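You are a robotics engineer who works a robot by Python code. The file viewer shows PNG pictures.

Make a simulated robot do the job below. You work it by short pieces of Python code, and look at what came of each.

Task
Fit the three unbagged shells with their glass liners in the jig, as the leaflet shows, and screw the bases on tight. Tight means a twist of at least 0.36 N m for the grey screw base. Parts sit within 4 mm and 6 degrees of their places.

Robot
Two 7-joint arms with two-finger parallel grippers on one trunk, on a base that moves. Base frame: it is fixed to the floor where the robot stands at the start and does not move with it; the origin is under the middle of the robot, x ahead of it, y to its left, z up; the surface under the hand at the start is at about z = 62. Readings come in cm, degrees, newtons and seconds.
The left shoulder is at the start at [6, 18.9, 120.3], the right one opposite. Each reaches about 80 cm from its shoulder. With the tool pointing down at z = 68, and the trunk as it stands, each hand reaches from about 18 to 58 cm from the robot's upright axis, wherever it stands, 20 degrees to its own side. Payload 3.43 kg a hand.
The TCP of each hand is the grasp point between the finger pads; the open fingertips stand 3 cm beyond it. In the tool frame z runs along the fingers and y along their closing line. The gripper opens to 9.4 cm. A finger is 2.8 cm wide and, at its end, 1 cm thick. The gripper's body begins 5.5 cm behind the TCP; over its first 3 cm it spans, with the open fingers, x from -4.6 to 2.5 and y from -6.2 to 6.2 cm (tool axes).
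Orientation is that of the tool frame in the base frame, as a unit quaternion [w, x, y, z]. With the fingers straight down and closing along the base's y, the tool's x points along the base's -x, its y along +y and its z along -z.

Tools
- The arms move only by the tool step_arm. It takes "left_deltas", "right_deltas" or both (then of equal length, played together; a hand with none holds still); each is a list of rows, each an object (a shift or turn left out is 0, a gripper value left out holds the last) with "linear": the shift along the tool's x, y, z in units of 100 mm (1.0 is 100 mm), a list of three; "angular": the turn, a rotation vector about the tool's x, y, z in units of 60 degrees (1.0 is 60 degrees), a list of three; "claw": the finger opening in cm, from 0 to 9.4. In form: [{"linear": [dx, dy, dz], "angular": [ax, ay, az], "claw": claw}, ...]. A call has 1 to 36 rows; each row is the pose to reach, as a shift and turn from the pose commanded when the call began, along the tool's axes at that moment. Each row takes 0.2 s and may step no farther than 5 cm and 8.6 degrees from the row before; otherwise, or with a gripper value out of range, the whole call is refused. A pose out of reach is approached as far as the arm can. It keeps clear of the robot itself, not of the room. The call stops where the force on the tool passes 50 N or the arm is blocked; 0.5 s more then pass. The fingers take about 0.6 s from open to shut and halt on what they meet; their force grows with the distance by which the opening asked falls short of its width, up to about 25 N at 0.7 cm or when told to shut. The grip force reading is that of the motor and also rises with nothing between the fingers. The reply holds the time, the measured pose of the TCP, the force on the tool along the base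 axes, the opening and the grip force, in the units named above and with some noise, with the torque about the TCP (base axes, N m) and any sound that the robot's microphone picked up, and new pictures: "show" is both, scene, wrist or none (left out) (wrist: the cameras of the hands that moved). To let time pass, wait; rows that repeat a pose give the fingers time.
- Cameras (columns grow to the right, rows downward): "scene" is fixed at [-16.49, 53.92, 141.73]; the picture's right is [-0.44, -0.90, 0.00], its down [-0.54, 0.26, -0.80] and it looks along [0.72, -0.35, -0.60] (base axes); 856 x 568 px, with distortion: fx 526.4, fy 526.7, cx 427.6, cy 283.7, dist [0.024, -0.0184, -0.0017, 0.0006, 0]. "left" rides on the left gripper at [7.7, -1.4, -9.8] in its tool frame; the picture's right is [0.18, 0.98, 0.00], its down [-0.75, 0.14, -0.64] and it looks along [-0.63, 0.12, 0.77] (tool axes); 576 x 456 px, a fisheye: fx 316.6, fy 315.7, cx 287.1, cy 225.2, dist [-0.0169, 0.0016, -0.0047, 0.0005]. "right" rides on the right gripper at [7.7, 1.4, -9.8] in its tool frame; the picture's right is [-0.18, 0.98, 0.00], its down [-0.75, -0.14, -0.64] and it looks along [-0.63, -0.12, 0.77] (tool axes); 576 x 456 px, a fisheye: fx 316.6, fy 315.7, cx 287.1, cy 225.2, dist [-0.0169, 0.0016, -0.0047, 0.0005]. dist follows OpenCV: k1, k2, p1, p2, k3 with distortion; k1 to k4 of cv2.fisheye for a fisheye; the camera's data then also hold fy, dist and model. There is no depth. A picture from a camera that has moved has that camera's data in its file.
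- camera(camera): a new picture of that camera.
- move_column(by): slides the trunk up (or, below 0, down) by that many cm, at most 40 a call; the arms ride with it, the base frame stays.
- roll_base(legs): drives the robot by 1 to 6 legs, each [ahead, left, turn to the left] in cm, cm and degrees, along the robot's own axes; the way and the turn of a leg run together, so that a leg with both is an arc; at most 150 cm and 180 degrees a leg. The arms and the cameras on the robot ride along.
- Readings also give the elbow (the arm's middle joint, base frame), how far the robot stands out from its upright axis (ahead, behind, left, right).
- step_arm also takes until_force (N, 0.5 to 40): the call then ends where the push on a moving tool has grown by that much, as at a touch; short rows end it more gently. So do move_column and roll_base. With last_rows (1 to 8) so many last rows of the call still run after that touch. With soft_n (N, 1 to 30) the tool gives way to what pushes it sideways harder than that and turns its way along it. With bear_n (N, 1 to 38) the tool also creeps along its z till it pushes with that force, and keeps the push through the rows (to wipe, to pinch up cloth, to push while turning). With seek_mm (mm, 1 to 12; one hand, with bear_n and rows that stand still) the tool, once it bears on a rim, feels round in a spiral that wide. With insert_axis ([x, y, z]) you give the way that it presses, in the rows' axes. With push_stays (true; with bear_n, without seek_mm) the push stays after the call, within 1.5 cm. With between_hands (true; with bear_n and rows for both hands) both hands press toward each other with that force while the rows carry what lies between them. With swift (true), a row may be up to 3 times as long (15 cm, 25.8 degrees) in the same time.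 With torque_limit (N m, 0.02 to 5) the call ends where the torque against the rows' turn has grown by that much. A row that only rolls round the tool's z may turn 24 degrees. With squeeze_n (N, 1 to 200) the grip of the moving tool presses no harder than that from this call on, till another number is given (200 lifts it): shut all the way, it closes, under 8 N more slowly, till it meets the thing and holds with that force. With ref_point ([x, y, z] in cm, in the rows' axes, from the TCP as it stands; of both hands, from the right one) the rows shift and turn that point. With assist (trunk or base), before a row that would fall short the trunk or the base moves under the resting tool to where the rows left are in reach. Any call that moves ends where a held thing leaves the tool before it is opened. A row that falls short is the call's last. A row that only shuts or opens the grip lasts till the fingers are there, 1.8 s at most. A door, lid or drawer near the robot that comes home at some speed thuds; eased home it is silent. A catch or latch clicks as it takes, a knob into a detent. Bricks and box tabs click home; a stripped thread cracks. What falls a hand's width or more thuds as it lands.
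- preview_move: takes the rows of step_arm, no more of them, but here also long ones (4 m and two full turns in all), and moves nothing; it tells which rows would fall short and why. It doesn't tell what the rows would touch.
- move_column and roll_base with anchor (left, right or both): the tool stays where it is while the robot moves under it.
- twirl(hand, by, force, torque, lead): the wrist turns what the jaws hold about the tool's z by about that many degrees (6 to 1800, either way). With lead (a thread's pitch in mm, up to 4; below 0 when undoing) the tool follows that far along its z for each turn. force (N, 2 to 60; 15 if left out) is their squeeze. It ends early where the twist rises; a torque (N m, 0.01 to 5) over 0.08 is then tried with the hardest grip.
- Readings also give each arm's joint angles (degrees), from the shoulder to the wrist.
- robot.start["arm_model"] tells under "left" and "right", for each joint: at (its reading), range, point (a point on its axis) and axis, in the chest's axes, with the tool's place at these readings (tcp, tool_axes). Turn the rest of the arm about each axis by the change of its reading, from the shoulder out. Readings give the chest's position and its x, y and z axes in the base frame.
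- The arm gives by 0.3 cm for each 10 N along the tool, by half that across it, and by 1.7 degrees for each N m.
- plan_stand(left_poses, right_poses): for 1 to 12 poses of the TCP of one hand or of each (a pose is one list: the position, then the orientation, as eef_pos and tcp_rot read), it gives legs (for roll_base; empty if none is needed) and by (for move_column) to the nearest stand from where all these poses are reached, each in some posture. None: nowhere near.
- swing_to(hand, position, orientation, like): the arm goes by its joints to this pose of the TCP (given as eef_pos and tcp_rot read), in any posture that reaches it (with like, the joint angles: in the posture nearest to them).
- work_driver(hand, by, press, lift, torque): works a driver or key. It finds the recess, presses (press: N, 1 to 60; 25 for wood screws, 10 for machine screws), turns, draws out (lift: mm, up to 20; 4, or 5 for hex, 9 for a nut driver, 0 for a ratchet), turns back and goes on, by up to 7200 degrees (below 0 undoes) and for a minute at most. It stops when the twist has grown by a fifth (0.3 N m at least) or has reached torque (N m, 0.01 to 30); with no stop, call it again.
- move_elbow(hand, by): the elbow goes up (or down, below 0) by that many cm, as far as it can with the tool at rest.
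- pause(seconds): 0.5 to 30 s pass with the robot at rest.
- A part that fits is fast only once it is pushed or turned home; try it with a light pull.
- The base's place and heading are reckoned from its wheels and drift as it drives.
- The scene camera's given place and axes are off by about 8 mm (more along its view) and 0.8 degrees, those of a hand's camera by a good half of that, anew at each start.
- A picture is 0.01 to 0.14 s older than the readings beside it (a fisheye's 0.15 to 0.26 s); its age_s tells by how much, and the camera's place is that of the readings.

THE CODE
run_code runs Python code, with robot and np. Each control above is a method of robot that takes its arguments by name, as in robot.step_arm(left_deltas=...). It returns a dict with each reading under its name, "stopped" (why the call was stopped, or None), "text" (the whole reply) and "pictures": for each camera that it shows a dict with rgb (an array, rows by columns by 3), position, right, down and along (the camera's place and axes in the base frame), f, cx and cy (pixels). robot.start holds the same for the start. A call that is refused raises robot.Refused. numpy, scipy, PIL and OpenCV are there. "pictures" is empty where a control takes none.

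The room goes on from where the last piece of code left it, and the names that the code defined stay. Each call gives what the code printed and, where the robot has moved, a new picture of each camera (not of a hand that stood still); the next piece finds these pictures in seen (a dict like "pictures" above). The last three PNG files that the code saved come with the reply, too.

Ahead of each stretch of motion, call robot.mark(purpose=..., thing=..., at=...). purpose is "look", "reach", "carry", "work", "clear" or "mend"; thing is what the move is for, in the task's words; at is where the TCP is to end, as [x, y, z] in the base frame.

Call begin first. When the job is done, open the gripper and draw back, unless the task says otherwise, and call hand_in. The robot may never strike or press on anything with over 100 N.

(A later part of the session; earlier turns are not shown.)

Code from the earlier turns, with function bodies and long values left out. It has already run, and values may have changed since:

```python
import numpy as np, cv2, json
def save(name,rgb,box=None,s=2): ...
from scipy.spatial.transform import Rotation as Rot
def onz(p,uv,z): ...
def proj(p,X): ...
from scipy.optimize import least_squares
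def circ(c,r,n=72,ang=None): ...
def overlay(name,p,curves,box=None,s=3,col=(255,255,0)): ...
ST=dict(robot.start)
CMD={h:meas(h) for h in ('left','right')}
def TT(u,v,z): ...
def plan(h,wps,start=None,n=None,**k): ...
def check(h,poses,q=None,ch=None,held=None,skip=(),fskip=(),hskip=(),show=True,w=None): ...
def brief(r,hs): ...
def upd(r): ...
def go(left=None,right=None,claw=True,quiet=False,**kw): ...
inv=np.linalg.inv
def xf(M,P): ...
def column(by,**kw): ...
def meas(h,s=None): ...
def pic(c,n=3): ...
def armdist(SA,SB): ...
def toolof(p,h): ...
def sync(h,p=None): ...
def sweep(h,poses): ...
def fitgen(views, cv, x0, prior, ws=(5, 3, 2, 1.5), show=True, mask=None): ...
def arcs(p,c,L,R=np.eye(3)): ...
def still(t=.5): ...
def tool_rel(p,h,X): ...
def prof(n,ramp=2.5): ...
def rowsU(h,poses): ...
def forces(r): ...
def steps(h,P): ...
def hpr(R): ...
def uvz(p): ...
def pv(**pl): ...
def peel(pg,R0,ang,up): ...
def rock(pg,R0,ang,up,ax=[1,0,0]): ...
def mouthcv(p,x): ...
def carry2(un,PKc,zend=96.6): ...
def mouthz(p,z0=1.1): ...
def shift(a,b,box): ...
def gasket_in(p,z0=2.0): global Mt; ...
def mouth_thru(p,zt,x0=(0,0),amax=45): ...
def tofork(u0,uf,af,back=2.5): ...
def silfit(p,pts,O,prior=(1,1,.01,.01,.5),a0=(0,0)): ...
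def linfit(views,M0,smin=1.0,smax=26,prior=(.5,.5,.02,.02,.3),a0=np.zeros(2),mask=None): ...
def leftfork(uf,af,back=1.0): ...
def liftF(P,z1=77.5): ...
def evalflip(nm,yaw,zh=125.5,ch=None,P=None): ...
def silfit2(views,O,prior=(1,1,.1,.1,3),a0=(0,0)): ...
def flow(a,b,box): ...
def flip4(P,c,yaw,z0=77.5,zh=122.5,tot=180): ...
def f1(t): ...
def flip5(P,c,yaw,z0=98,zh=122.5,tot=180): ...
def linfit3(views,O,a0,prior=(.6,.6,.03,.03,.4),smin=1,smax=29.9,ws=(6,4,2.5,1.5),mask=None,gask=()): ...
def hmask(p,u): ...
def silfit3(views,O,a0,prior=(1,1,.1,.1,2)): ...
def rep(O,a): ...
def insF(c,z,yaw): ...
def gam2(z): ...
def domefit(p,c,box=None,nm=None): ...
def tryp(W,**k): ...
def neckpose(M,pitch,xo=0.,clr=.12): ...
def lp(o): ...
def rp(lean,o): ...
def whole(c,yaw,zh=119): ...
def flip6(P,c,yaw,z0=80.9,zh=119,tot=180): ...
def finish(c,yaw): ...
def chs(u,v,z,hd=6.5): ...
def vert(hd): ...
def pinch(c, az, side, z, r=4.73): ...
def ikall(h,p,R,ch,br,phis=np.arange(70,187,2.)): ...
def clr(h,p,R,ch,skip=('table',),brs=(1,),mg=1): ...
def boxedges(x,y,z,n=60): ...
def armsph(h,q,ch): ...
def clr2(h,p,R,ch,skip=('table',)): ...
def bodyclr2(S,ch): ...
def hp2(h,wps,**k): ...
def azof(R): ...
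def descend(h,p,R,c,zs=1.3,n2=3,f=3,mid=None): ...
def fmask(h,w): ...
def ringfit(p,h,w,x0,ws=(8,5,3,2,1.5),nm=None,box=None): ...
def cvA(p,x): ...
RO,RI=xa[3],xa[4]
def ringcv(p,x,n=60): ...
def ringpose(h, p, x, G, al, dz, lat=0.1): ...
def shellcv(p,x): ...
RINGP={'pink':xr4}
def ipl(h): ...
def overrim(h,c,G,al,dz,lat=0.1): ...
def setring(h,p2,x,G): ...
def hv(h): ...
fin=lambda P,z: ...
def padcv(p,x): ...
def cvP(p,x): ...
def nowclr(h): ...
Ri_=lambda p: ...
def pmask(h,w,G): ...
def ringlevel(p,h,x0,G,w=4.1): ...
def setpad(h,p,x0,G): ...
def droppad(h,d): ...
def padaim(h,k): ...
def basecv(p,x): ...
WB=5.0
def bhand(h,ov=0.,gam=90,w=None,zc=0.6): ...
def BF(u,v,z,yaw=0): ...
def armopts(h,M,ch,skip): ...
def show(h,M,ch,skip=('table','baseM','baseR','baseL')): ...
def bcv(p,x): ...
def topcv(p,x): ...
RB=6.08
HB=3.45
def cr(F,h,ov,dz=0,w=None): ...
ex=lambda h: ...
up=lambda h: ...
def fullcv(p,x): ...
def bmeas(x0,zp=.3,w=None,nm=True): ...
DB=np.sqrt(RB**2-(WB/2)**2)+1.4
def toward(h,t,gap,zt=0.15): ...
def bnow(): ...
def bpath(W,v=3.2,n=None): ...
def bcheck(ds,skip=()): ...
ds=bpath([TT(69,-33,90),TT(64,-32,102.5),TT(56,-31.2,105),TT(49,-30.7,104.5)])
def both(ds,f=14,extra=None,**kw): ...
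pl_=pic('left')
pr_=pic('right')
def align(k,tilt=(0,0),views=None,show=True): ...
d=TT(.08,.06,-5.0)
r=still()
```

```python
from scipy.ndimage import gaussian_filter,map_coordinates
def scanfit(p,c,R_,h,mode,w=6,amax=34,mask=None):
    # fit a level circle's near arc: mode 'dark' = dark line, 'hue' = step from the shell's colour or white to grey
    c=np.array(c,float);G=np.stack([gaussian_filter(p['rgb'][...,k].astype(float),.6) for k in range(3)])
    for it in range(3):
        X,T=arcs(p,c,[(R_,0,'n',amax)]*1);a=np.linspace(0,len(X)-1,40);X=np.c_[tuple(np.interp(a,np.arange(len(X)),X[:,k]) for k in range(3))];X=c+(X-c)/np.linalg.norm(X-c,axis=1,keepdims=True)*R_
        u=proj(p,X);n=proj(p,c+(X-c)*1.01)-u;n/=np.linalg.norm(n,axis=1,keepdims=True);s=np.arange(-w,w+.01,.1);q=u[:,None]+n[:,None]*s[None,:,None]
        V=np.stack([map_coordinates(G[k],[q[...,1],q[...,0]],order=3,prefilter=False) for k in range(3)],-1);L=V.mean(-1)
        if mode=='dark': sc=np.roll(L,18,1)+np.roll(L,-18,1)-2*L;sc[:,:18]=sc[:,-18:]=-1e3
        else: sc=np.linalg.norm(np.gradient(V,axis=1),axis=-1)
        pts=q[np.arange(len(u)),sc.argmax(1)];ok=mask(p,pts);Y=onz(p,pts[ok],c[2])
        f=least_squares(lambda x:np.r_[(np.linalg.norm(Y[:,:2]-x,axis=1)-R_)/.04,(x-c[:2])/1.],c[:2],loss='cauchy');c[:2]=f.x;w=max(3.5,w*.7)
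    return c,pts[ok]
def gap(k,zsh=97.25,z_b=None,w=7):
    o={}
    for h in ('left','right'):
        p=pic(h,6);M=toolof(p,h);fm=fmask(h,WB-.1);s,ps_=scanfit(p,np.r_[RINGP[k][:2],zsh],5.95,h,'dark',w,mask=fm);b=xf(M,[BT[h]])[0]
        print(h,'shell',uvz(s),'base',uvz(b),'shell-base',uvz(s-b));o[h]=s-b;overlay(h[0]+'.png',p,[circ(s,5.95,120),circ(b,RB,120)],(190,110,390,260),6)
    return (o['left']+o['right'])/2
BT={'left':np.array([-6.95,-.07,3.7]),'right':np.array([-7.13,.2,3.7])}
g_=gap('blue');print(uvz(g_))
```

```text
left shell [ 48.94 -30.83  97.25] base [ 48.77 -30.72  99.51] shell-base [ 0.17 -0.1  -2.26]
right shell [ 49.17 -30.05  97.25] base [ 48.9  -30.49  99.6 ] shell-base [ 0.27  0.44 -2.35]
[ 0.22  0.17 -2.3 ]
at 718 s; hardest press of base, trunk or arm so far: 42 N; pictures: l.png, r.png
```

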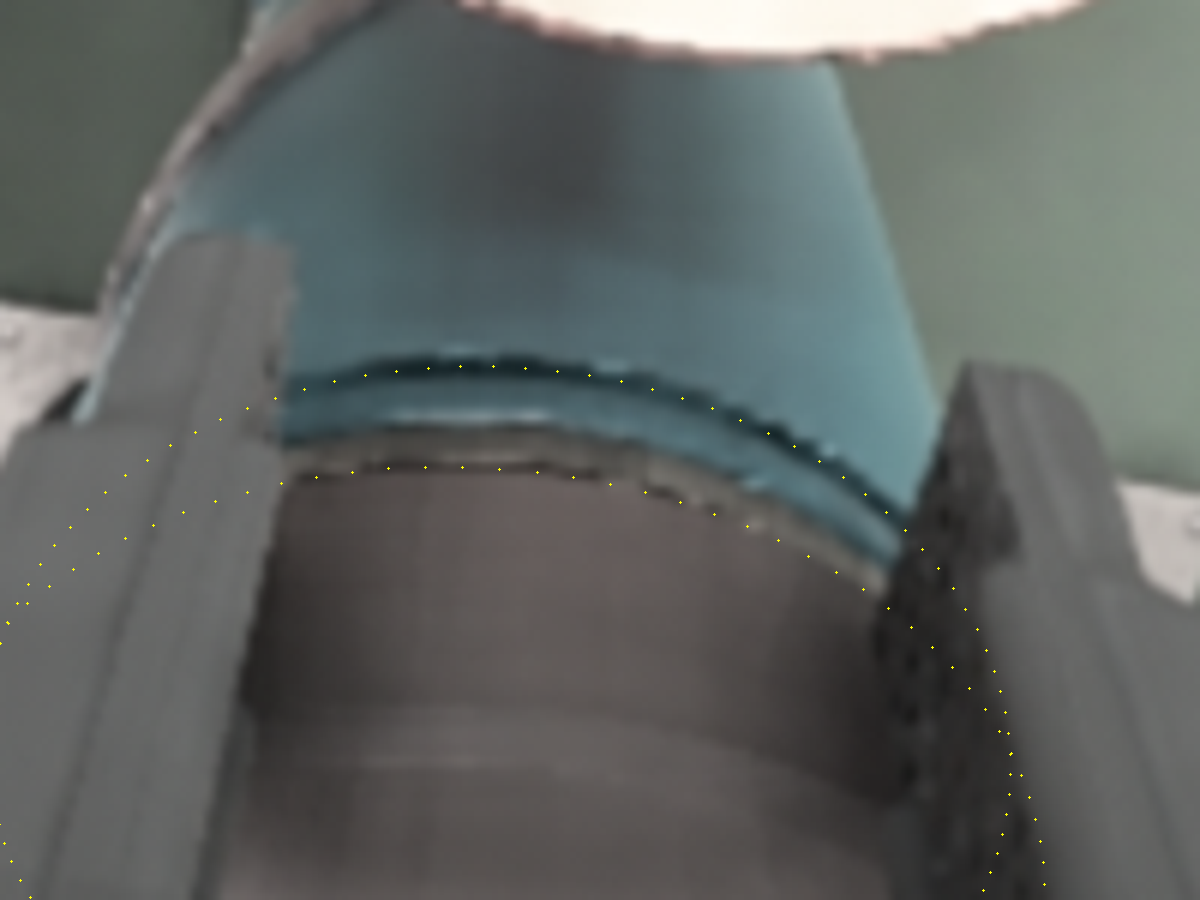

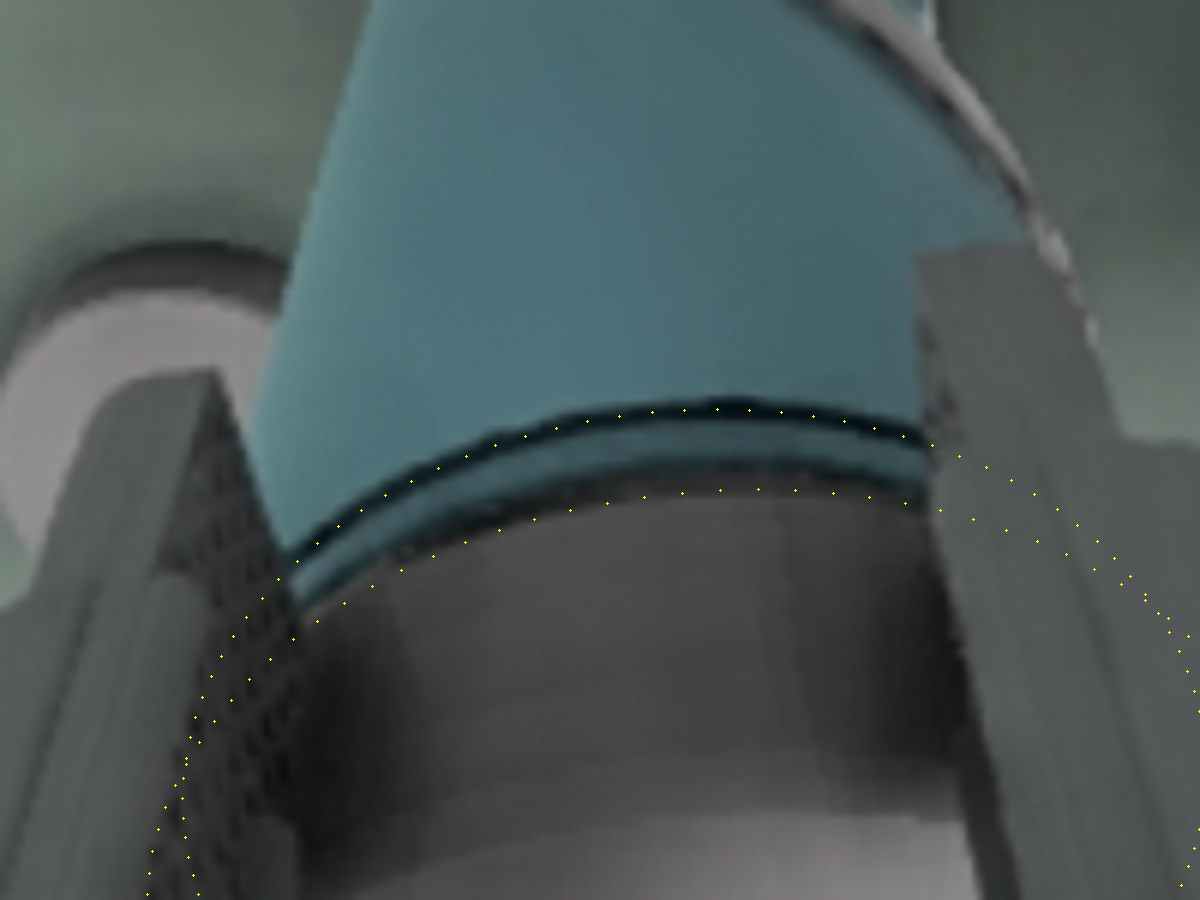

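```python
lat=TT(.14,.12,0);r=both([lat+[0,0,-z] for z in (.15,.5,.85,1.15,1.4,1.6,1.8,2.0,2.2,2.4)],14,until_force=5);r=still();forces(r);print(uvz(bnow()))
for h in ('left','right'): save(h[0]+'.png',pic(h,6)['rgb'],(190,110,390,260),6)
ps=pic('scene');save('s.png',ps['rgb'],(570,100,690,200),8)
```

```text
t 719.6 stopped: stopped in row 7 (right hand): the force on the tool changed by as much as was asked; the commanded pose now lies on the row's line, as far along as the tool got
  left [51.53, -18.49, 102.02] F [-0.3, 2.6, 0.0] T [0.03, 0.01, -0.07] w 5.0 g 0.4 q [-35.7, 2.5, 49.2, 121.4, -1.9, 7.7, -53.1]
  right [52.81, -32.34, 101.64] F [-0.2, -2.1, 0.4] T [0.01, 0.0, 0.09] w 5.03 g 0.2 q [-32.8, -3.4, 56.8, 118.2, -0.9, 9.1, -56.8]
  | left joints allow a turn about the tool's z of: [230.0, -30.0]
  | right joints allow a turn about the tool's z of: [30.0, -230.0]
  | hardest press of base, trunk or arm so far: 42 N
  | stops so far: 2, the hardest at 61 N
  | stopped in row 7 (right hand): the force on the tool changed by as much as was asked; the commanded pose now lies on the row's line, as far along as the tool got
left F uvz [-0.4  2.7 -0.2] T [ 0.06  0.04 -0.07] w 5.0 g 0.0 dev [ 0.    0.   -0.01]
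right F uvz [-0.2 -2.7 -0.2] T [-0.02 -0.01  0.09] w 5.03 g 0.2 dev [-0.   -0.01  0.  ]
[ 48.97 -30.45  98.12]
at 720 s; hardest press of base, trunk or arm so far: 42 N; pictures: scene, right, left, l.png, r.png, s.png
```

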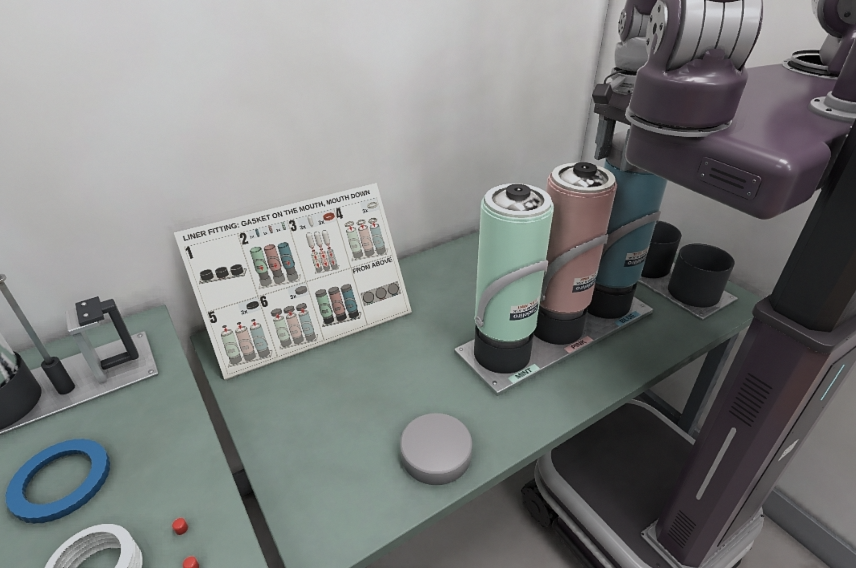

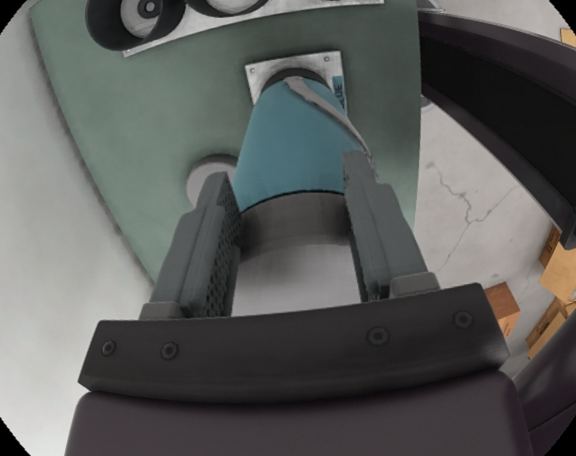

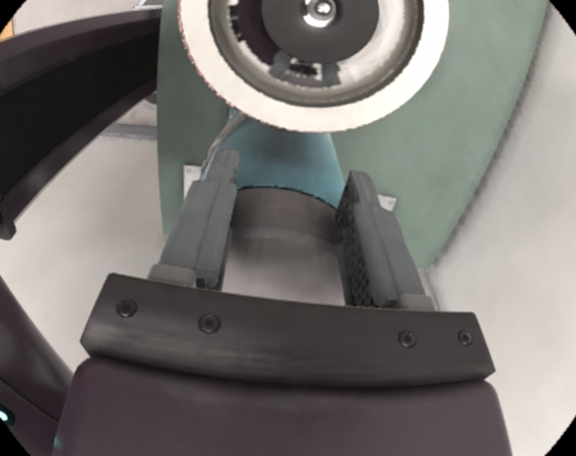

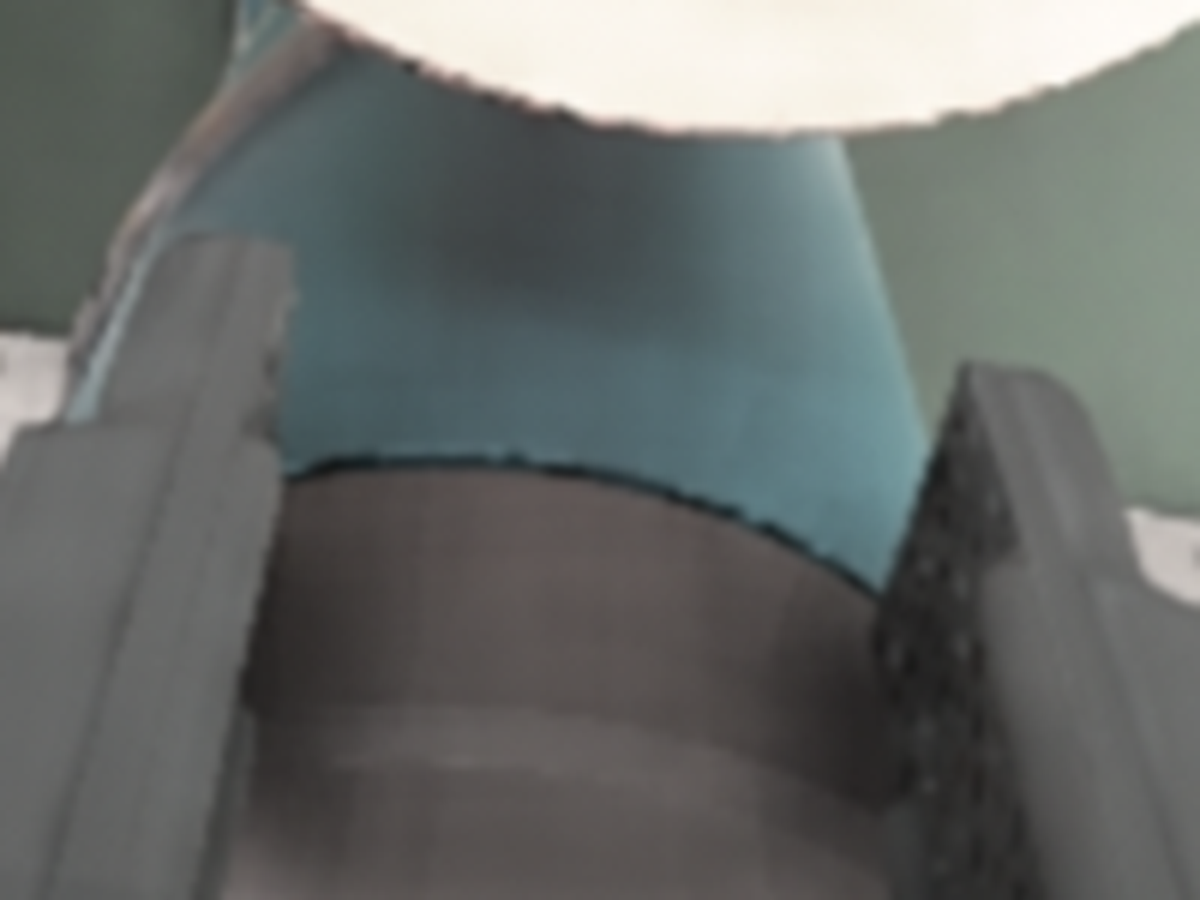

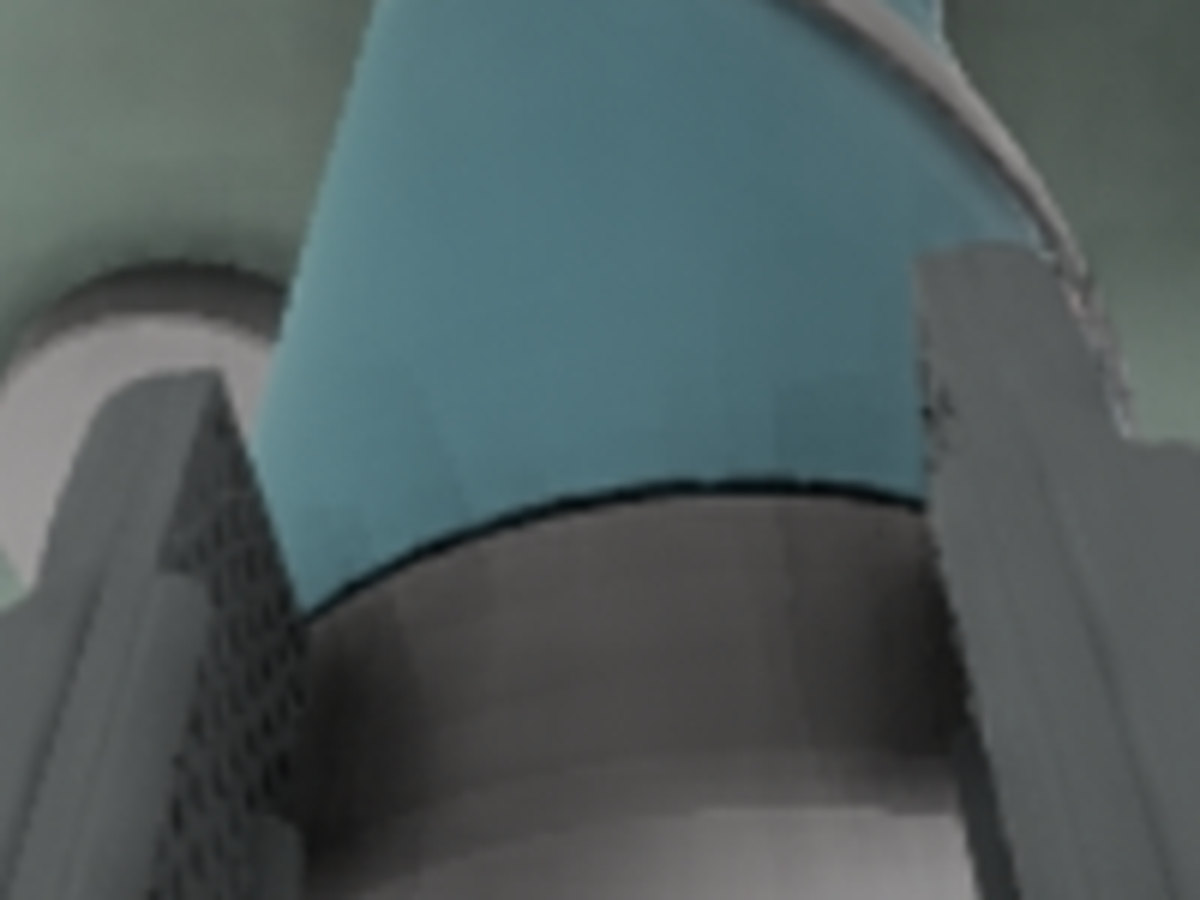

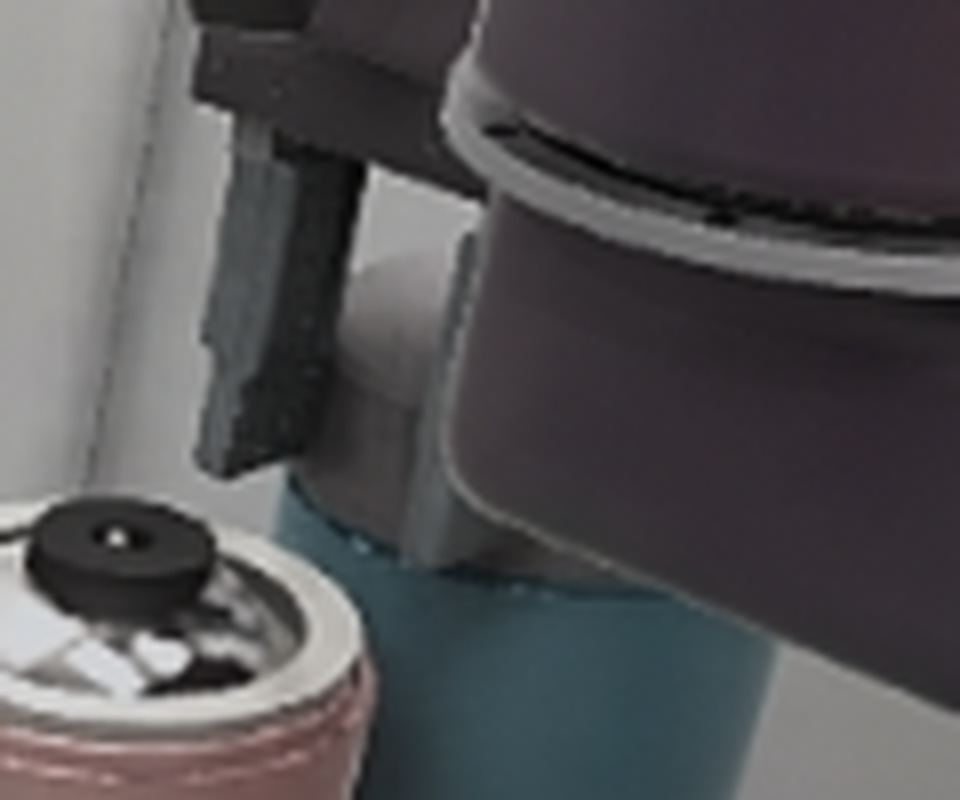

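```python
ps0=pic('scene',8);sync('left');sync('right');cb=bnow();ctop=np.r_[cb[:2]+TT(.05,.15,0)[:2],cb[2]+HB]
def turnplan(p,hd0,by,step=12,ease=True):
    n=int(np.ceil(abs(by)/step))+(2 if ease else 0);s=prof(n,2)[0] if ease else np.arange(1,n+1)/n;return [(p,vert(hd0-by*k),None) for k in s]
p0,R0_=CMD['right'];pe=ctop+[0,0,3.9];HD0=186.
PR=[(p0+R0_@[.25,0,0],R0_,6.8)]+plan('right',[(p0+R0_@[.3,0,0]+[0,0,4.2],R0_,7.6),((p0+pe)/2+[0,0,2.6],vert(140),8.4),(pe,vert(HD0),8.8)],start=(p0+R0_@[.25,0,0],R0_,6.8),v=2.5,w=8)
p0,R0_=CMD['left'];pk=TT(56,-7,109)
PL=[(p0+R0_@[.25,0,0],R0_,6.8)]+plan('left',[(p0+R0_@[.3,0,0]+[0,0,4.5],R0_,6.5),(TT(52,-14,108),R0_,5.5),(pk,R0_,5)],start=(p0+R0_@[.25,0,0],R0_,6.8),v=4)
print(len(PL),len(PR),steps('left',PL),steps('right',PR));PLx=PL+[PL[-1]]*(len(PR)-len(PL));print(armdist(sweep('left',PLx),sweep('right',PR)));check('left',PL,skip=('table',));check('right',PR,skip=('table',))
T=[(a,b,8.8) for a,b,_ in turnplan(pe-[0,0,1],HD0,310,20,False)]
print(robot.preview_move(left_deltas=rowsU('left',PLx+[PL[-1]]*len(T)),right_deltas=rowsU('right',PR+T))['text'],len(PR),len(T))
```

```text
9 16 (np.float64(0.0), np.float64(3.7)) (np.float64(7.8), np.float64(1.8))
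5.268475614915101
left n 9 ikerr 0.00 qend [  8.  -3.  37. 121.  -2.  24. -97.] qmin [-35.  -8.  37. 121.  -2.   8. -97.] qmax [  8.   2.  49. 129.  -1.  24. -54.] 
    [(('fing', 'blueJ'), (0.9, 0)), (('fing', 'blueD'), (1.1, 0)), (('fing', 'pinkJ'), (1.4, 0)), (('fing', 'pinkD'), (1.7, 0)), (('body', 'blueD'), (6.8, 0))]
right n 16 ikerr 0.02 qend [ -46.   -3.   49.  114.    0.   20. -134.] qmin [ -46.  -10.   49.  114.   -0.    9. -134.] qmax [-32.  -3.  57. 123.   0.  20. -59.] 
    [(('fing', 'blueJ'), (0.7, 0)), (('fing', 'blueD'), (0.9, 0)), (('fing', 'pinkJ'), (5.5, 15)), (('fing', 'pinkD'), (5.5, 15)), (('body', 'blueD'), (6.4, 0))]
right hand would fall short: row 23, 24, 25, 26, 27, 28, 29, 30, 31, 32 (row 23: the arm would meet the robot's body; short by 0.0 cm and 14.0 degrees; no clear posture reaches the last pose from here; it does with the base 0.0 cm ahead and 10.0 to the left; it does with the tool turned by [15.0, 3.0, 0.0] degrees about the base axes; with assist the robot looks for a place from which the rows are in reach) 16 16
at 720 s; hardest press of base, trunk or arm so far: 42 N; pictures: scene
```

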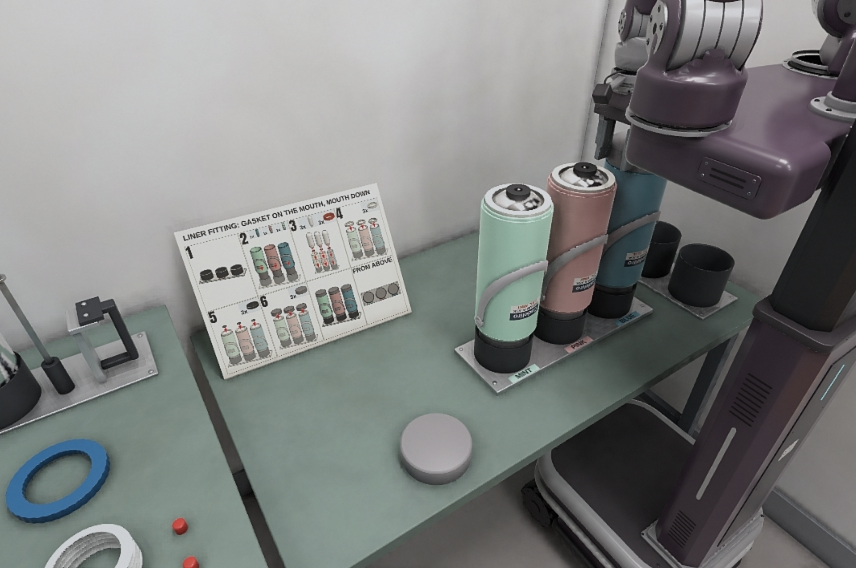

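```python
robot.mark(purpose='clear',thing='grey base on the blue shell',at=[float(v) for v in CMD['right'][0]+[0,0,11]])
r=go(left=[PL[0]],right=[PR[0]]);column(137.5-ST['chest position'][2]);still();sync('left');sync('right')
p0,R0_=CMD['right'];PR=plan('right',[((p0+pe)/2+[0,0,1],vert(145),8.),(pe,vert(HD0+20),8.8)],v=2.5,w=8)
p0,R0_=CMD['left'];pk=TT(56,-7,111);PL=plan('left',[(pk,vert(-83.5),5)],v=3.5);PLx=PL+[PL[-1]]*(len(PR)-len(PL));print(armdist(sweep('left',PLx),sweep('right',PR)))
T=[(a,b,8.8) for a,b,_ in turnplan(pe-[0,0,1],HD0+20,320,20,False)]
print(robot.preview_move(left_deltas=rowsU('left',PLx+[PL[-1]]*len(T)),right_deltas=rowsU('right',PR+T))['text'],len(PR),len(T));check('right',PR+T,skip=('table',))
for h in ('left','right'): save(h[0]+'.png',pic(h,3)['rgb'],(140,60,440,330),4)
```

```text
t 720.8 stopped: None
  left [51.39, -18.38, 101.91] F [-0.2, -0.1, 0.5] T [0.03, 0.02, 0.0] w 6.85 g 0.0 q [-35.4, 2.4, 49.4, 121.7, -1.7, 7.3, -53.5]
  right [52.85, -32.54, 101.63] F [0.3, 0.0, -0.2] T [0.02, 0.0, -0.01] w 6.76 g 0.1 q [-32.4, -3.5, 56.9, 118.4, -0.7, 8.9, -57.3]
  | left joints allow a turn about the tool's z of: [230.0, -30.0]
  | right joints allow a turn about the tool's z of: [30.0, -230.0]
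  | hardest press of base, trunk or arm so far: 42 N
  | stops so far: 2, the hardest at 61 N
t 722.8 stopped: None
  left [51.54, -18.35, 113.6] F [0.8, -0.6, 0.3] T [0.01, 0.0, 0.03] w 6.85 g 0.0 q [-35.2, 2.4, 48.9, 122.0, -1.7, 7.6, -53.7]
  right [53.02, -32.46, 113.32] F [0.2, 0.2, 0.4] T [0.02, -0.01, 0.01] w 6.76 g 0.1 q [-32.4, -3.6, 56.5, 118.6, -0.7, 9.2, -57.3]
  | hardest press of base, trunk or arm so far: 42 N
  | stops so far: 2, the hardest at 61 N
[28.62, -27.22, 137.32]
5.70017476642032
every row is in reach 16 16
right n 32 ikerr 0.02 qend [-46.  22.  56. 102. 148.   0.  19.] qmin [ -46.   -3.   56.   99.   -1.    0. -153.] qmax [-33.  22.  61. 118. 148.   9.  19.] 
    [(('fing', 'blueD'), (1.9, 18)), (('fing', 'blueJ'), (3.3, 31)), (('fing', 'pinkJ'), (4.7, 24)), (('fing', 'pinkD'), (4.8, 24)), (('arm', 'wallR'), (8.7, 31))]
at 723 s; hardest press of base, trunk or arm so far: 42 N; pictures: scene, right, left, l.png, r.png
```

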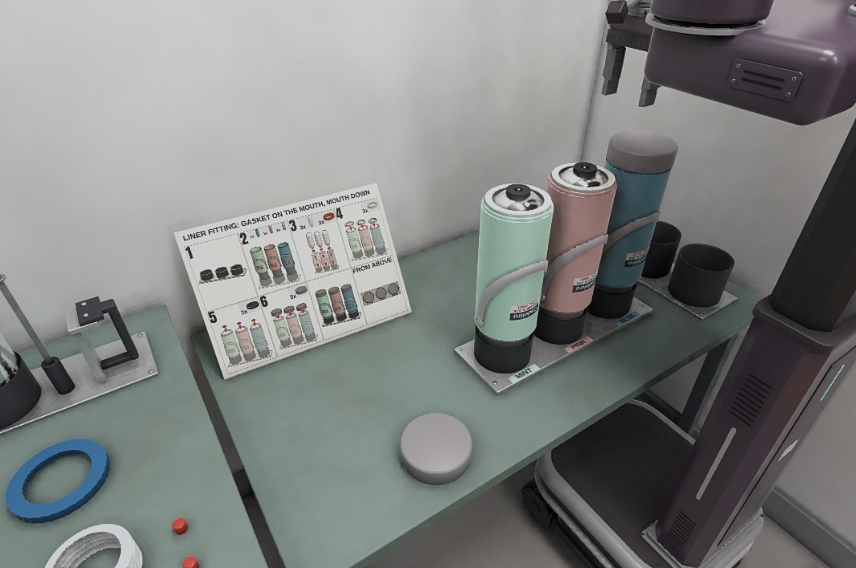

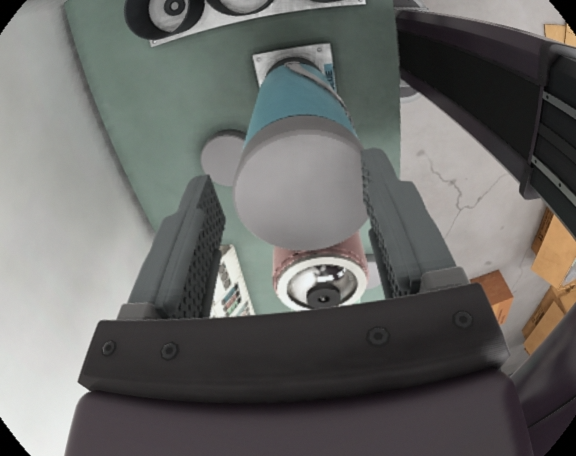

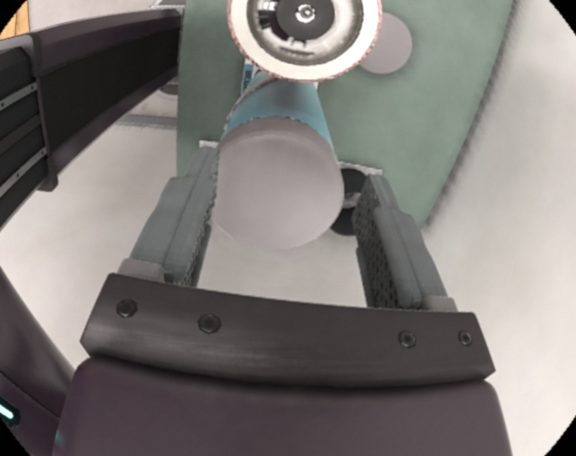

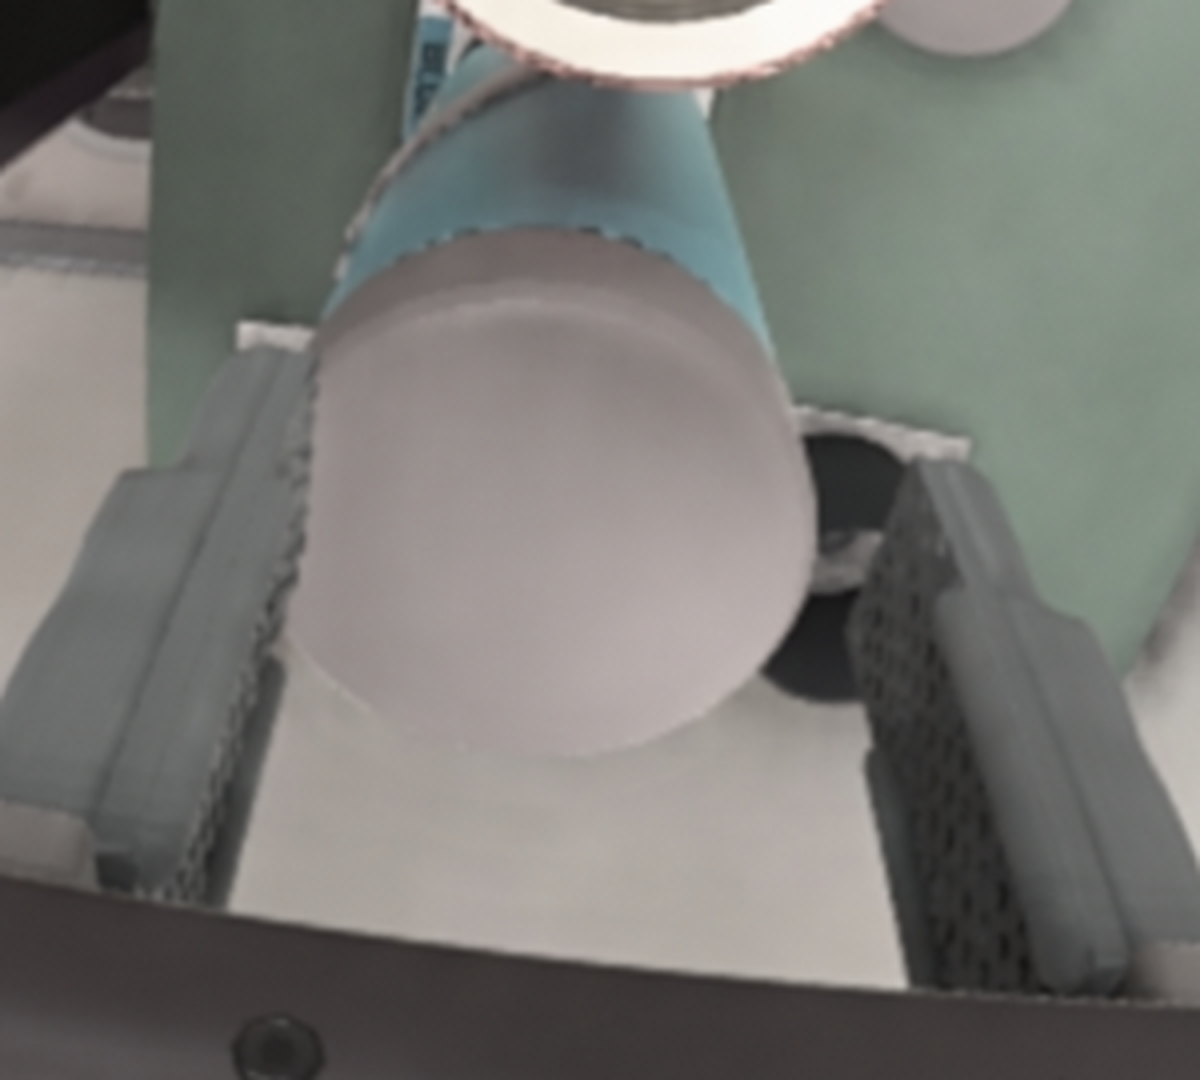

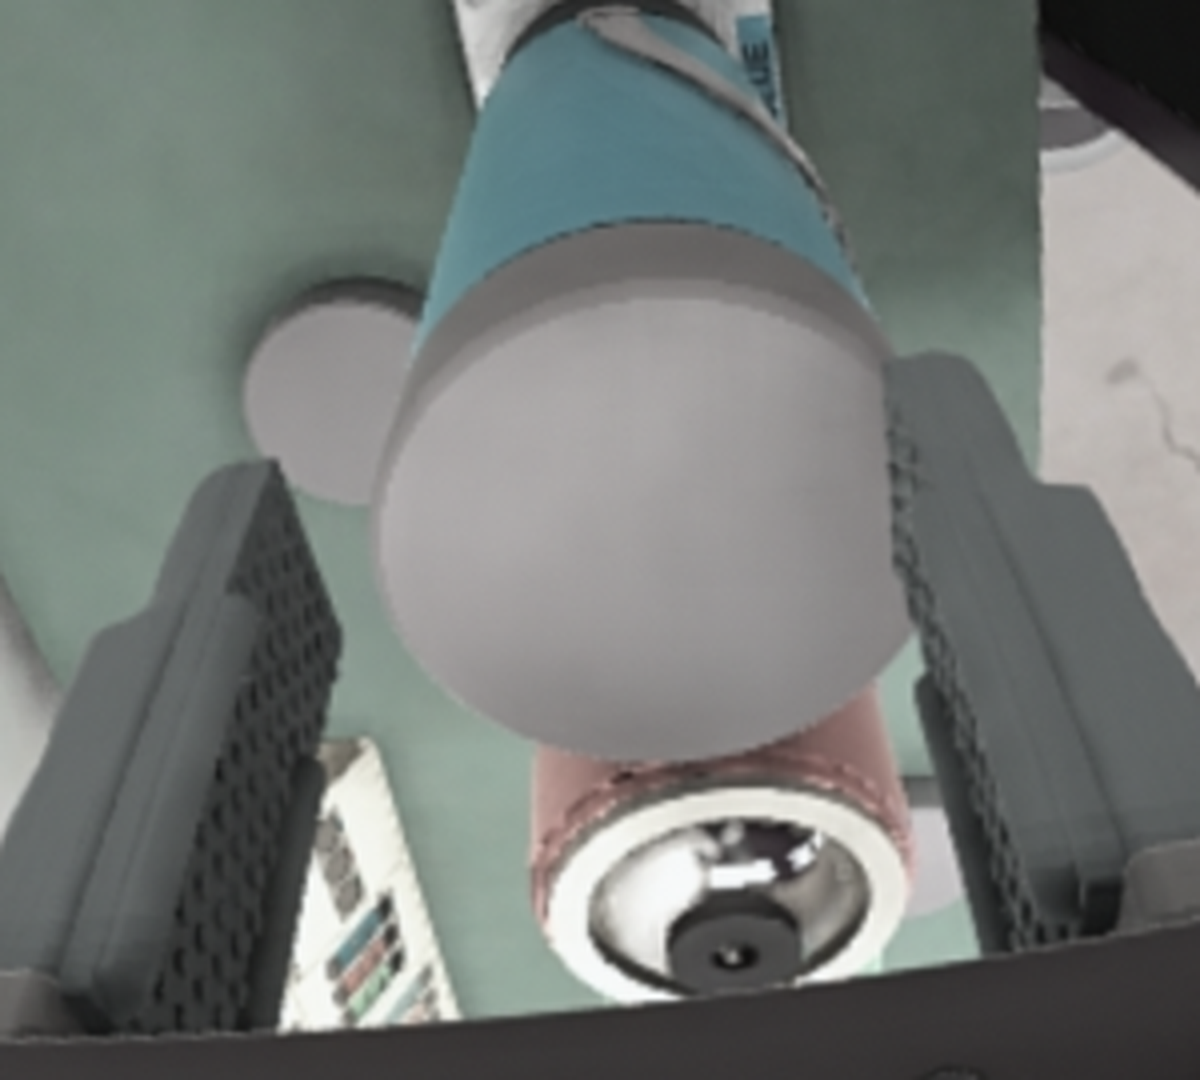

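```python
def capcv(p,x): return arcs(p,x[:3],[(RB-.08,-.15,'f',85),(RB,-HB,'n',60)])
pr_=pic('right',5);ct=fitgen([pr_],capcv,ctop,[1,1,.5],ws=(5,3,2,1.5),mask=fmask('right',6.8));print(uvz(ct))
ps0=pic('scene',10);save('s0.png',ps0['rgb'],(590,120,700,330),6)
pe=np.r_[ct[:2],ct[2]+3.9];p0,R0_=CMD['right'];PR=plan('right',[((p0+pe)/2+[0,0,1],vert(145),8.),(pe,vert(HD0+15),8.8)],v=2.5,w=8)
robot.mark(purpose='reach',thing='top of the grey base on the blue shell',at=[float(v) for v in pe-[0,0,.9]])
r=go(left=PL,right=PR);still();pr_=pic('right',5)
def cap2(p,x): return arcs(p,x[:3],[(RB-.08,-.15,'f',85),(RB,-HB,'n',35),(5.72,0,'n',80)])
ct2=fitgen([pr_],cap2,ct,[1,1,.3],ws=(5,3,2,1.5),mask=fmask('right',8.8));print(uvz(ct2),tool_rel(pr_,'right',ct2).round(2));overlay('r.png',pr_,[cap2(pr_,ct2)[0]],(130,20,450,300),4);print(ST['chest position'])
```

```text
fit [ 52.13 -24.91 101.63] cost 0.35 44
[ 48.97 -30.65 101.63]
t 727.6 stopped: None
  left [56.87, -1.65, 110.9] F [0.6, -0.5, 0.4] T [0.02, -0.01, 0.02] w 5.02 g 0.0 q [8.4, 12.2, 45.3, 116.6, -0.7, 5.9, -97.8]
  right [52.1, -25.64, 105.41] F [0.5, -0.1, -0.3] T [-0.01, 0.05, -0.01] w 8.73 g 0.1 q [-45.9, 13.6, 62.0, 100.8, 0.6, 3.6, -148.9]
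  | left joints allow a turn about the tool's z of: [230.0, -360.0]
  | right joints allow a turn about the tool's z of: [360.0, -180.0]
  | hardest press of base, trunk or arm so far: 42 N
  | stops so far: 2, the hardest at 61 N
fit [ 51.96 -24.63 101.78] cost 0.32 46
[ 48.84 -30.35 101.78] [-0.11 -0.18  3.95]
[28.64, -27.02, 136.85]
at 728 s; hardest press of base, trunk or arm so far: 42 N; pictures: scene, right, left, s0.png, r.png
```

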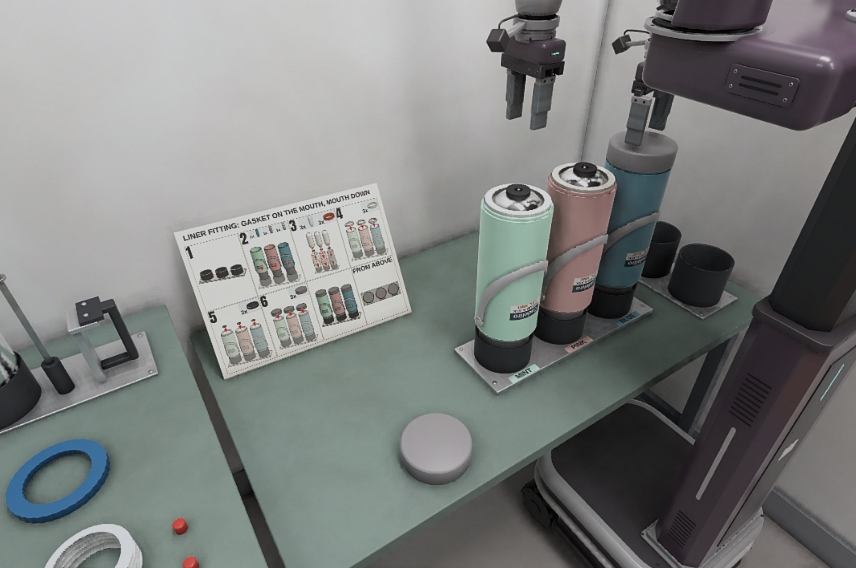

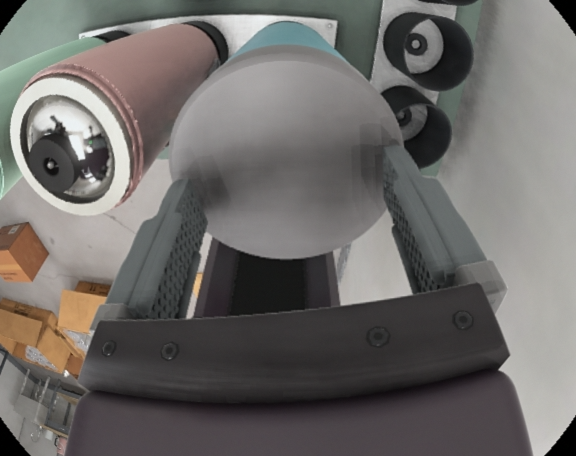

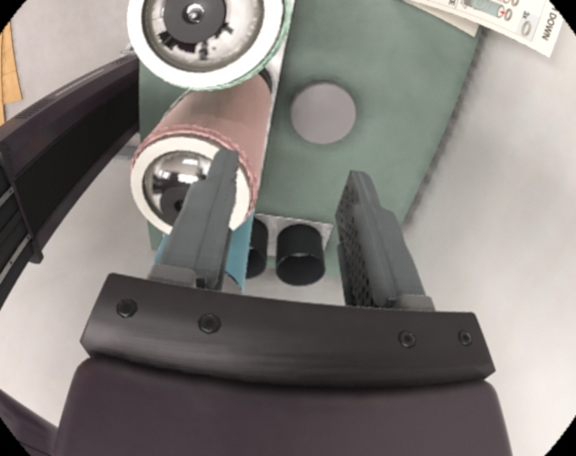

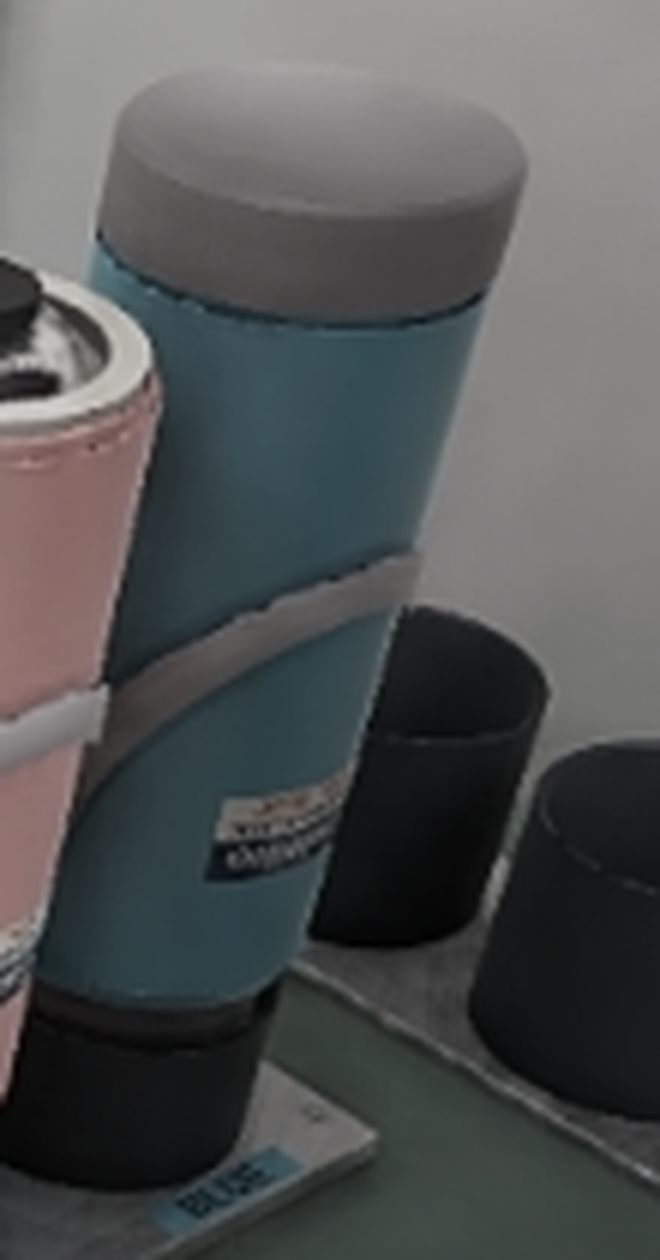

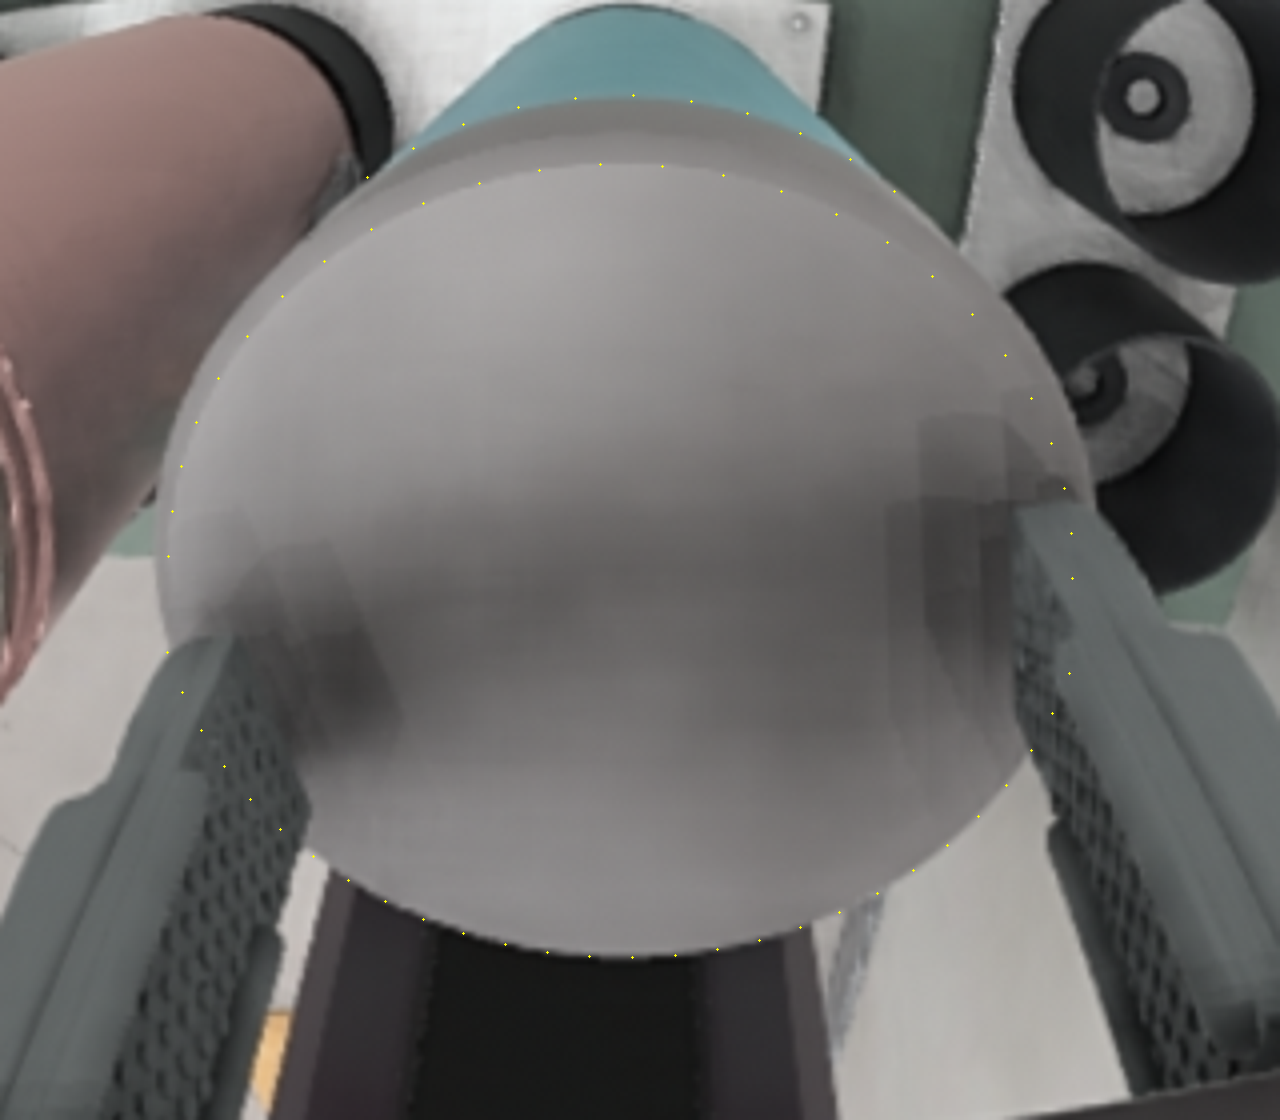

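```python
def pshift(a,b,box):
    g=lambda p:cv2.GaussianBlur(p['rgb'].astype(np.float32).mean(-1),(0,0),.7);A,B=g(a),g(b);x0,y0,x1,y1=box;yy,xx=np.mgrid[y0:y1,x0:x1];t=A[y0:y1,x0:x1]
    def res(s): v=map_coordinates(B,[yy+s[1],xx+s[0]],order=3);return ((v-v.mean())/v.std()-(t-t.mean())/t.std()).ravel()
    best=min((least_squares(res,[sx,0.]) for sx in (-6,-3,0,3)),key=lambda f:f.cost);return best.x.round(2),round(2*best.cost/t.size,2)
LAB={'blue':(622,249,638,269),'pink':(571,276,587,296),'mint':(507,302,526,324)}
def turn(h,by,step=8,f=10,tl=.15,stay=True,lead=0,hold=0):
    n=int(np.ceil(abs(by)/step));rr=[{'angular':[0,0,0]}]*hold+[{'angular':[0,0,float(by*k/n/60)]} for k in range(1,n+1)];h0=azof(meas(h)[1])
    r=robot.step_arm(**{h+'_deltas':rr},bear_n=f,torque_limit=tl,push_stays=stay);upd(r);brief(r,[h]);sync(h);print('turned',round((h0-azof(meas(h)[1])+30)%360-30,1));return r
def tq(h,t=.5):
    r=still(t);print('mean F',r[h+'_mean force'],'T',r[h+'_torque'],'z',r[h+'_eef_pos'][2],'hd',round(azof(meas(h)[1]),1));return r
t=tool_rel(pr_,'right',ct2);p0,R=CMD['right'];d=R@(t*[.9,.9,0])
robot.mark(purpose='work',thing='screw the grey base onto the blue shell',at=[float(v) for v in p0+d-[0,0,.9]])
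r=go(right=[(p0+d+[0,0,-z],R,8.8) for z in (.35,.65,.85,1.05,1.25,1.45)],claw=False,until_force=3)
r=turn('right',90,8,10,.15,hold=2);tq('right');ps1=pic('scene',10);print(pshift(ps0,ps1,LAB['blue']));save('s1.png',ps1['rgb'],(590,120,700,330),6)
```

```text
t 729.6 stopped: stopped in row 5 (right hand): the force on the tool changed by as much as was asked; the commanded pose now lies on the row's line, as far along as the tool got
  right [51.87, -25.53, 104.6] F [1.5, 0.4, 2.3] T [-0.03, -0.06, 0.03] w 8.74 g 0.3 q [-46.2, 15.6, 62.6, 99.4, -0.2, 2.4, -147.8]
  | right joints allow a turn about the tool's z of: [360.0, -180.0]
  | hardest press of base, trunk or arm so far: 42 N
  | stops so far: 2, the hardest at 61 N
  | stopped in row 5 (right hand): the force on the tool changed by as much as was asked; the commanded pose now lies on the row's line, as far along as the tool got
t 733.0 stopped: None
  right [51.81, -25.56, 104.44] F [-0.5, 0.2, 10.4] T [0.07, -0.2, 0.08] w 8.74 g 0.0 q [-46.2, 19.6, 57.1, 103.2, 36.6, 0.0, -94.7]
  | right joints allow a turn about the tool's z of: [360.0, -270.0]
  | hardest press of base, trunk or arm so far: 42 N
  | stops so far: 2, the hardest at 61 N
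turned 90.0
mean F [0.07, -1.33, 9.66] T [-0.07, 0.02, 0.06] z 104.44 hd 110.9
(array([-0.08,  0.03]), np.float32(0.01))
at 733 s; hardest press of base, trunk or arm so far: 42 N; pictures: scene, right, s1.png
```

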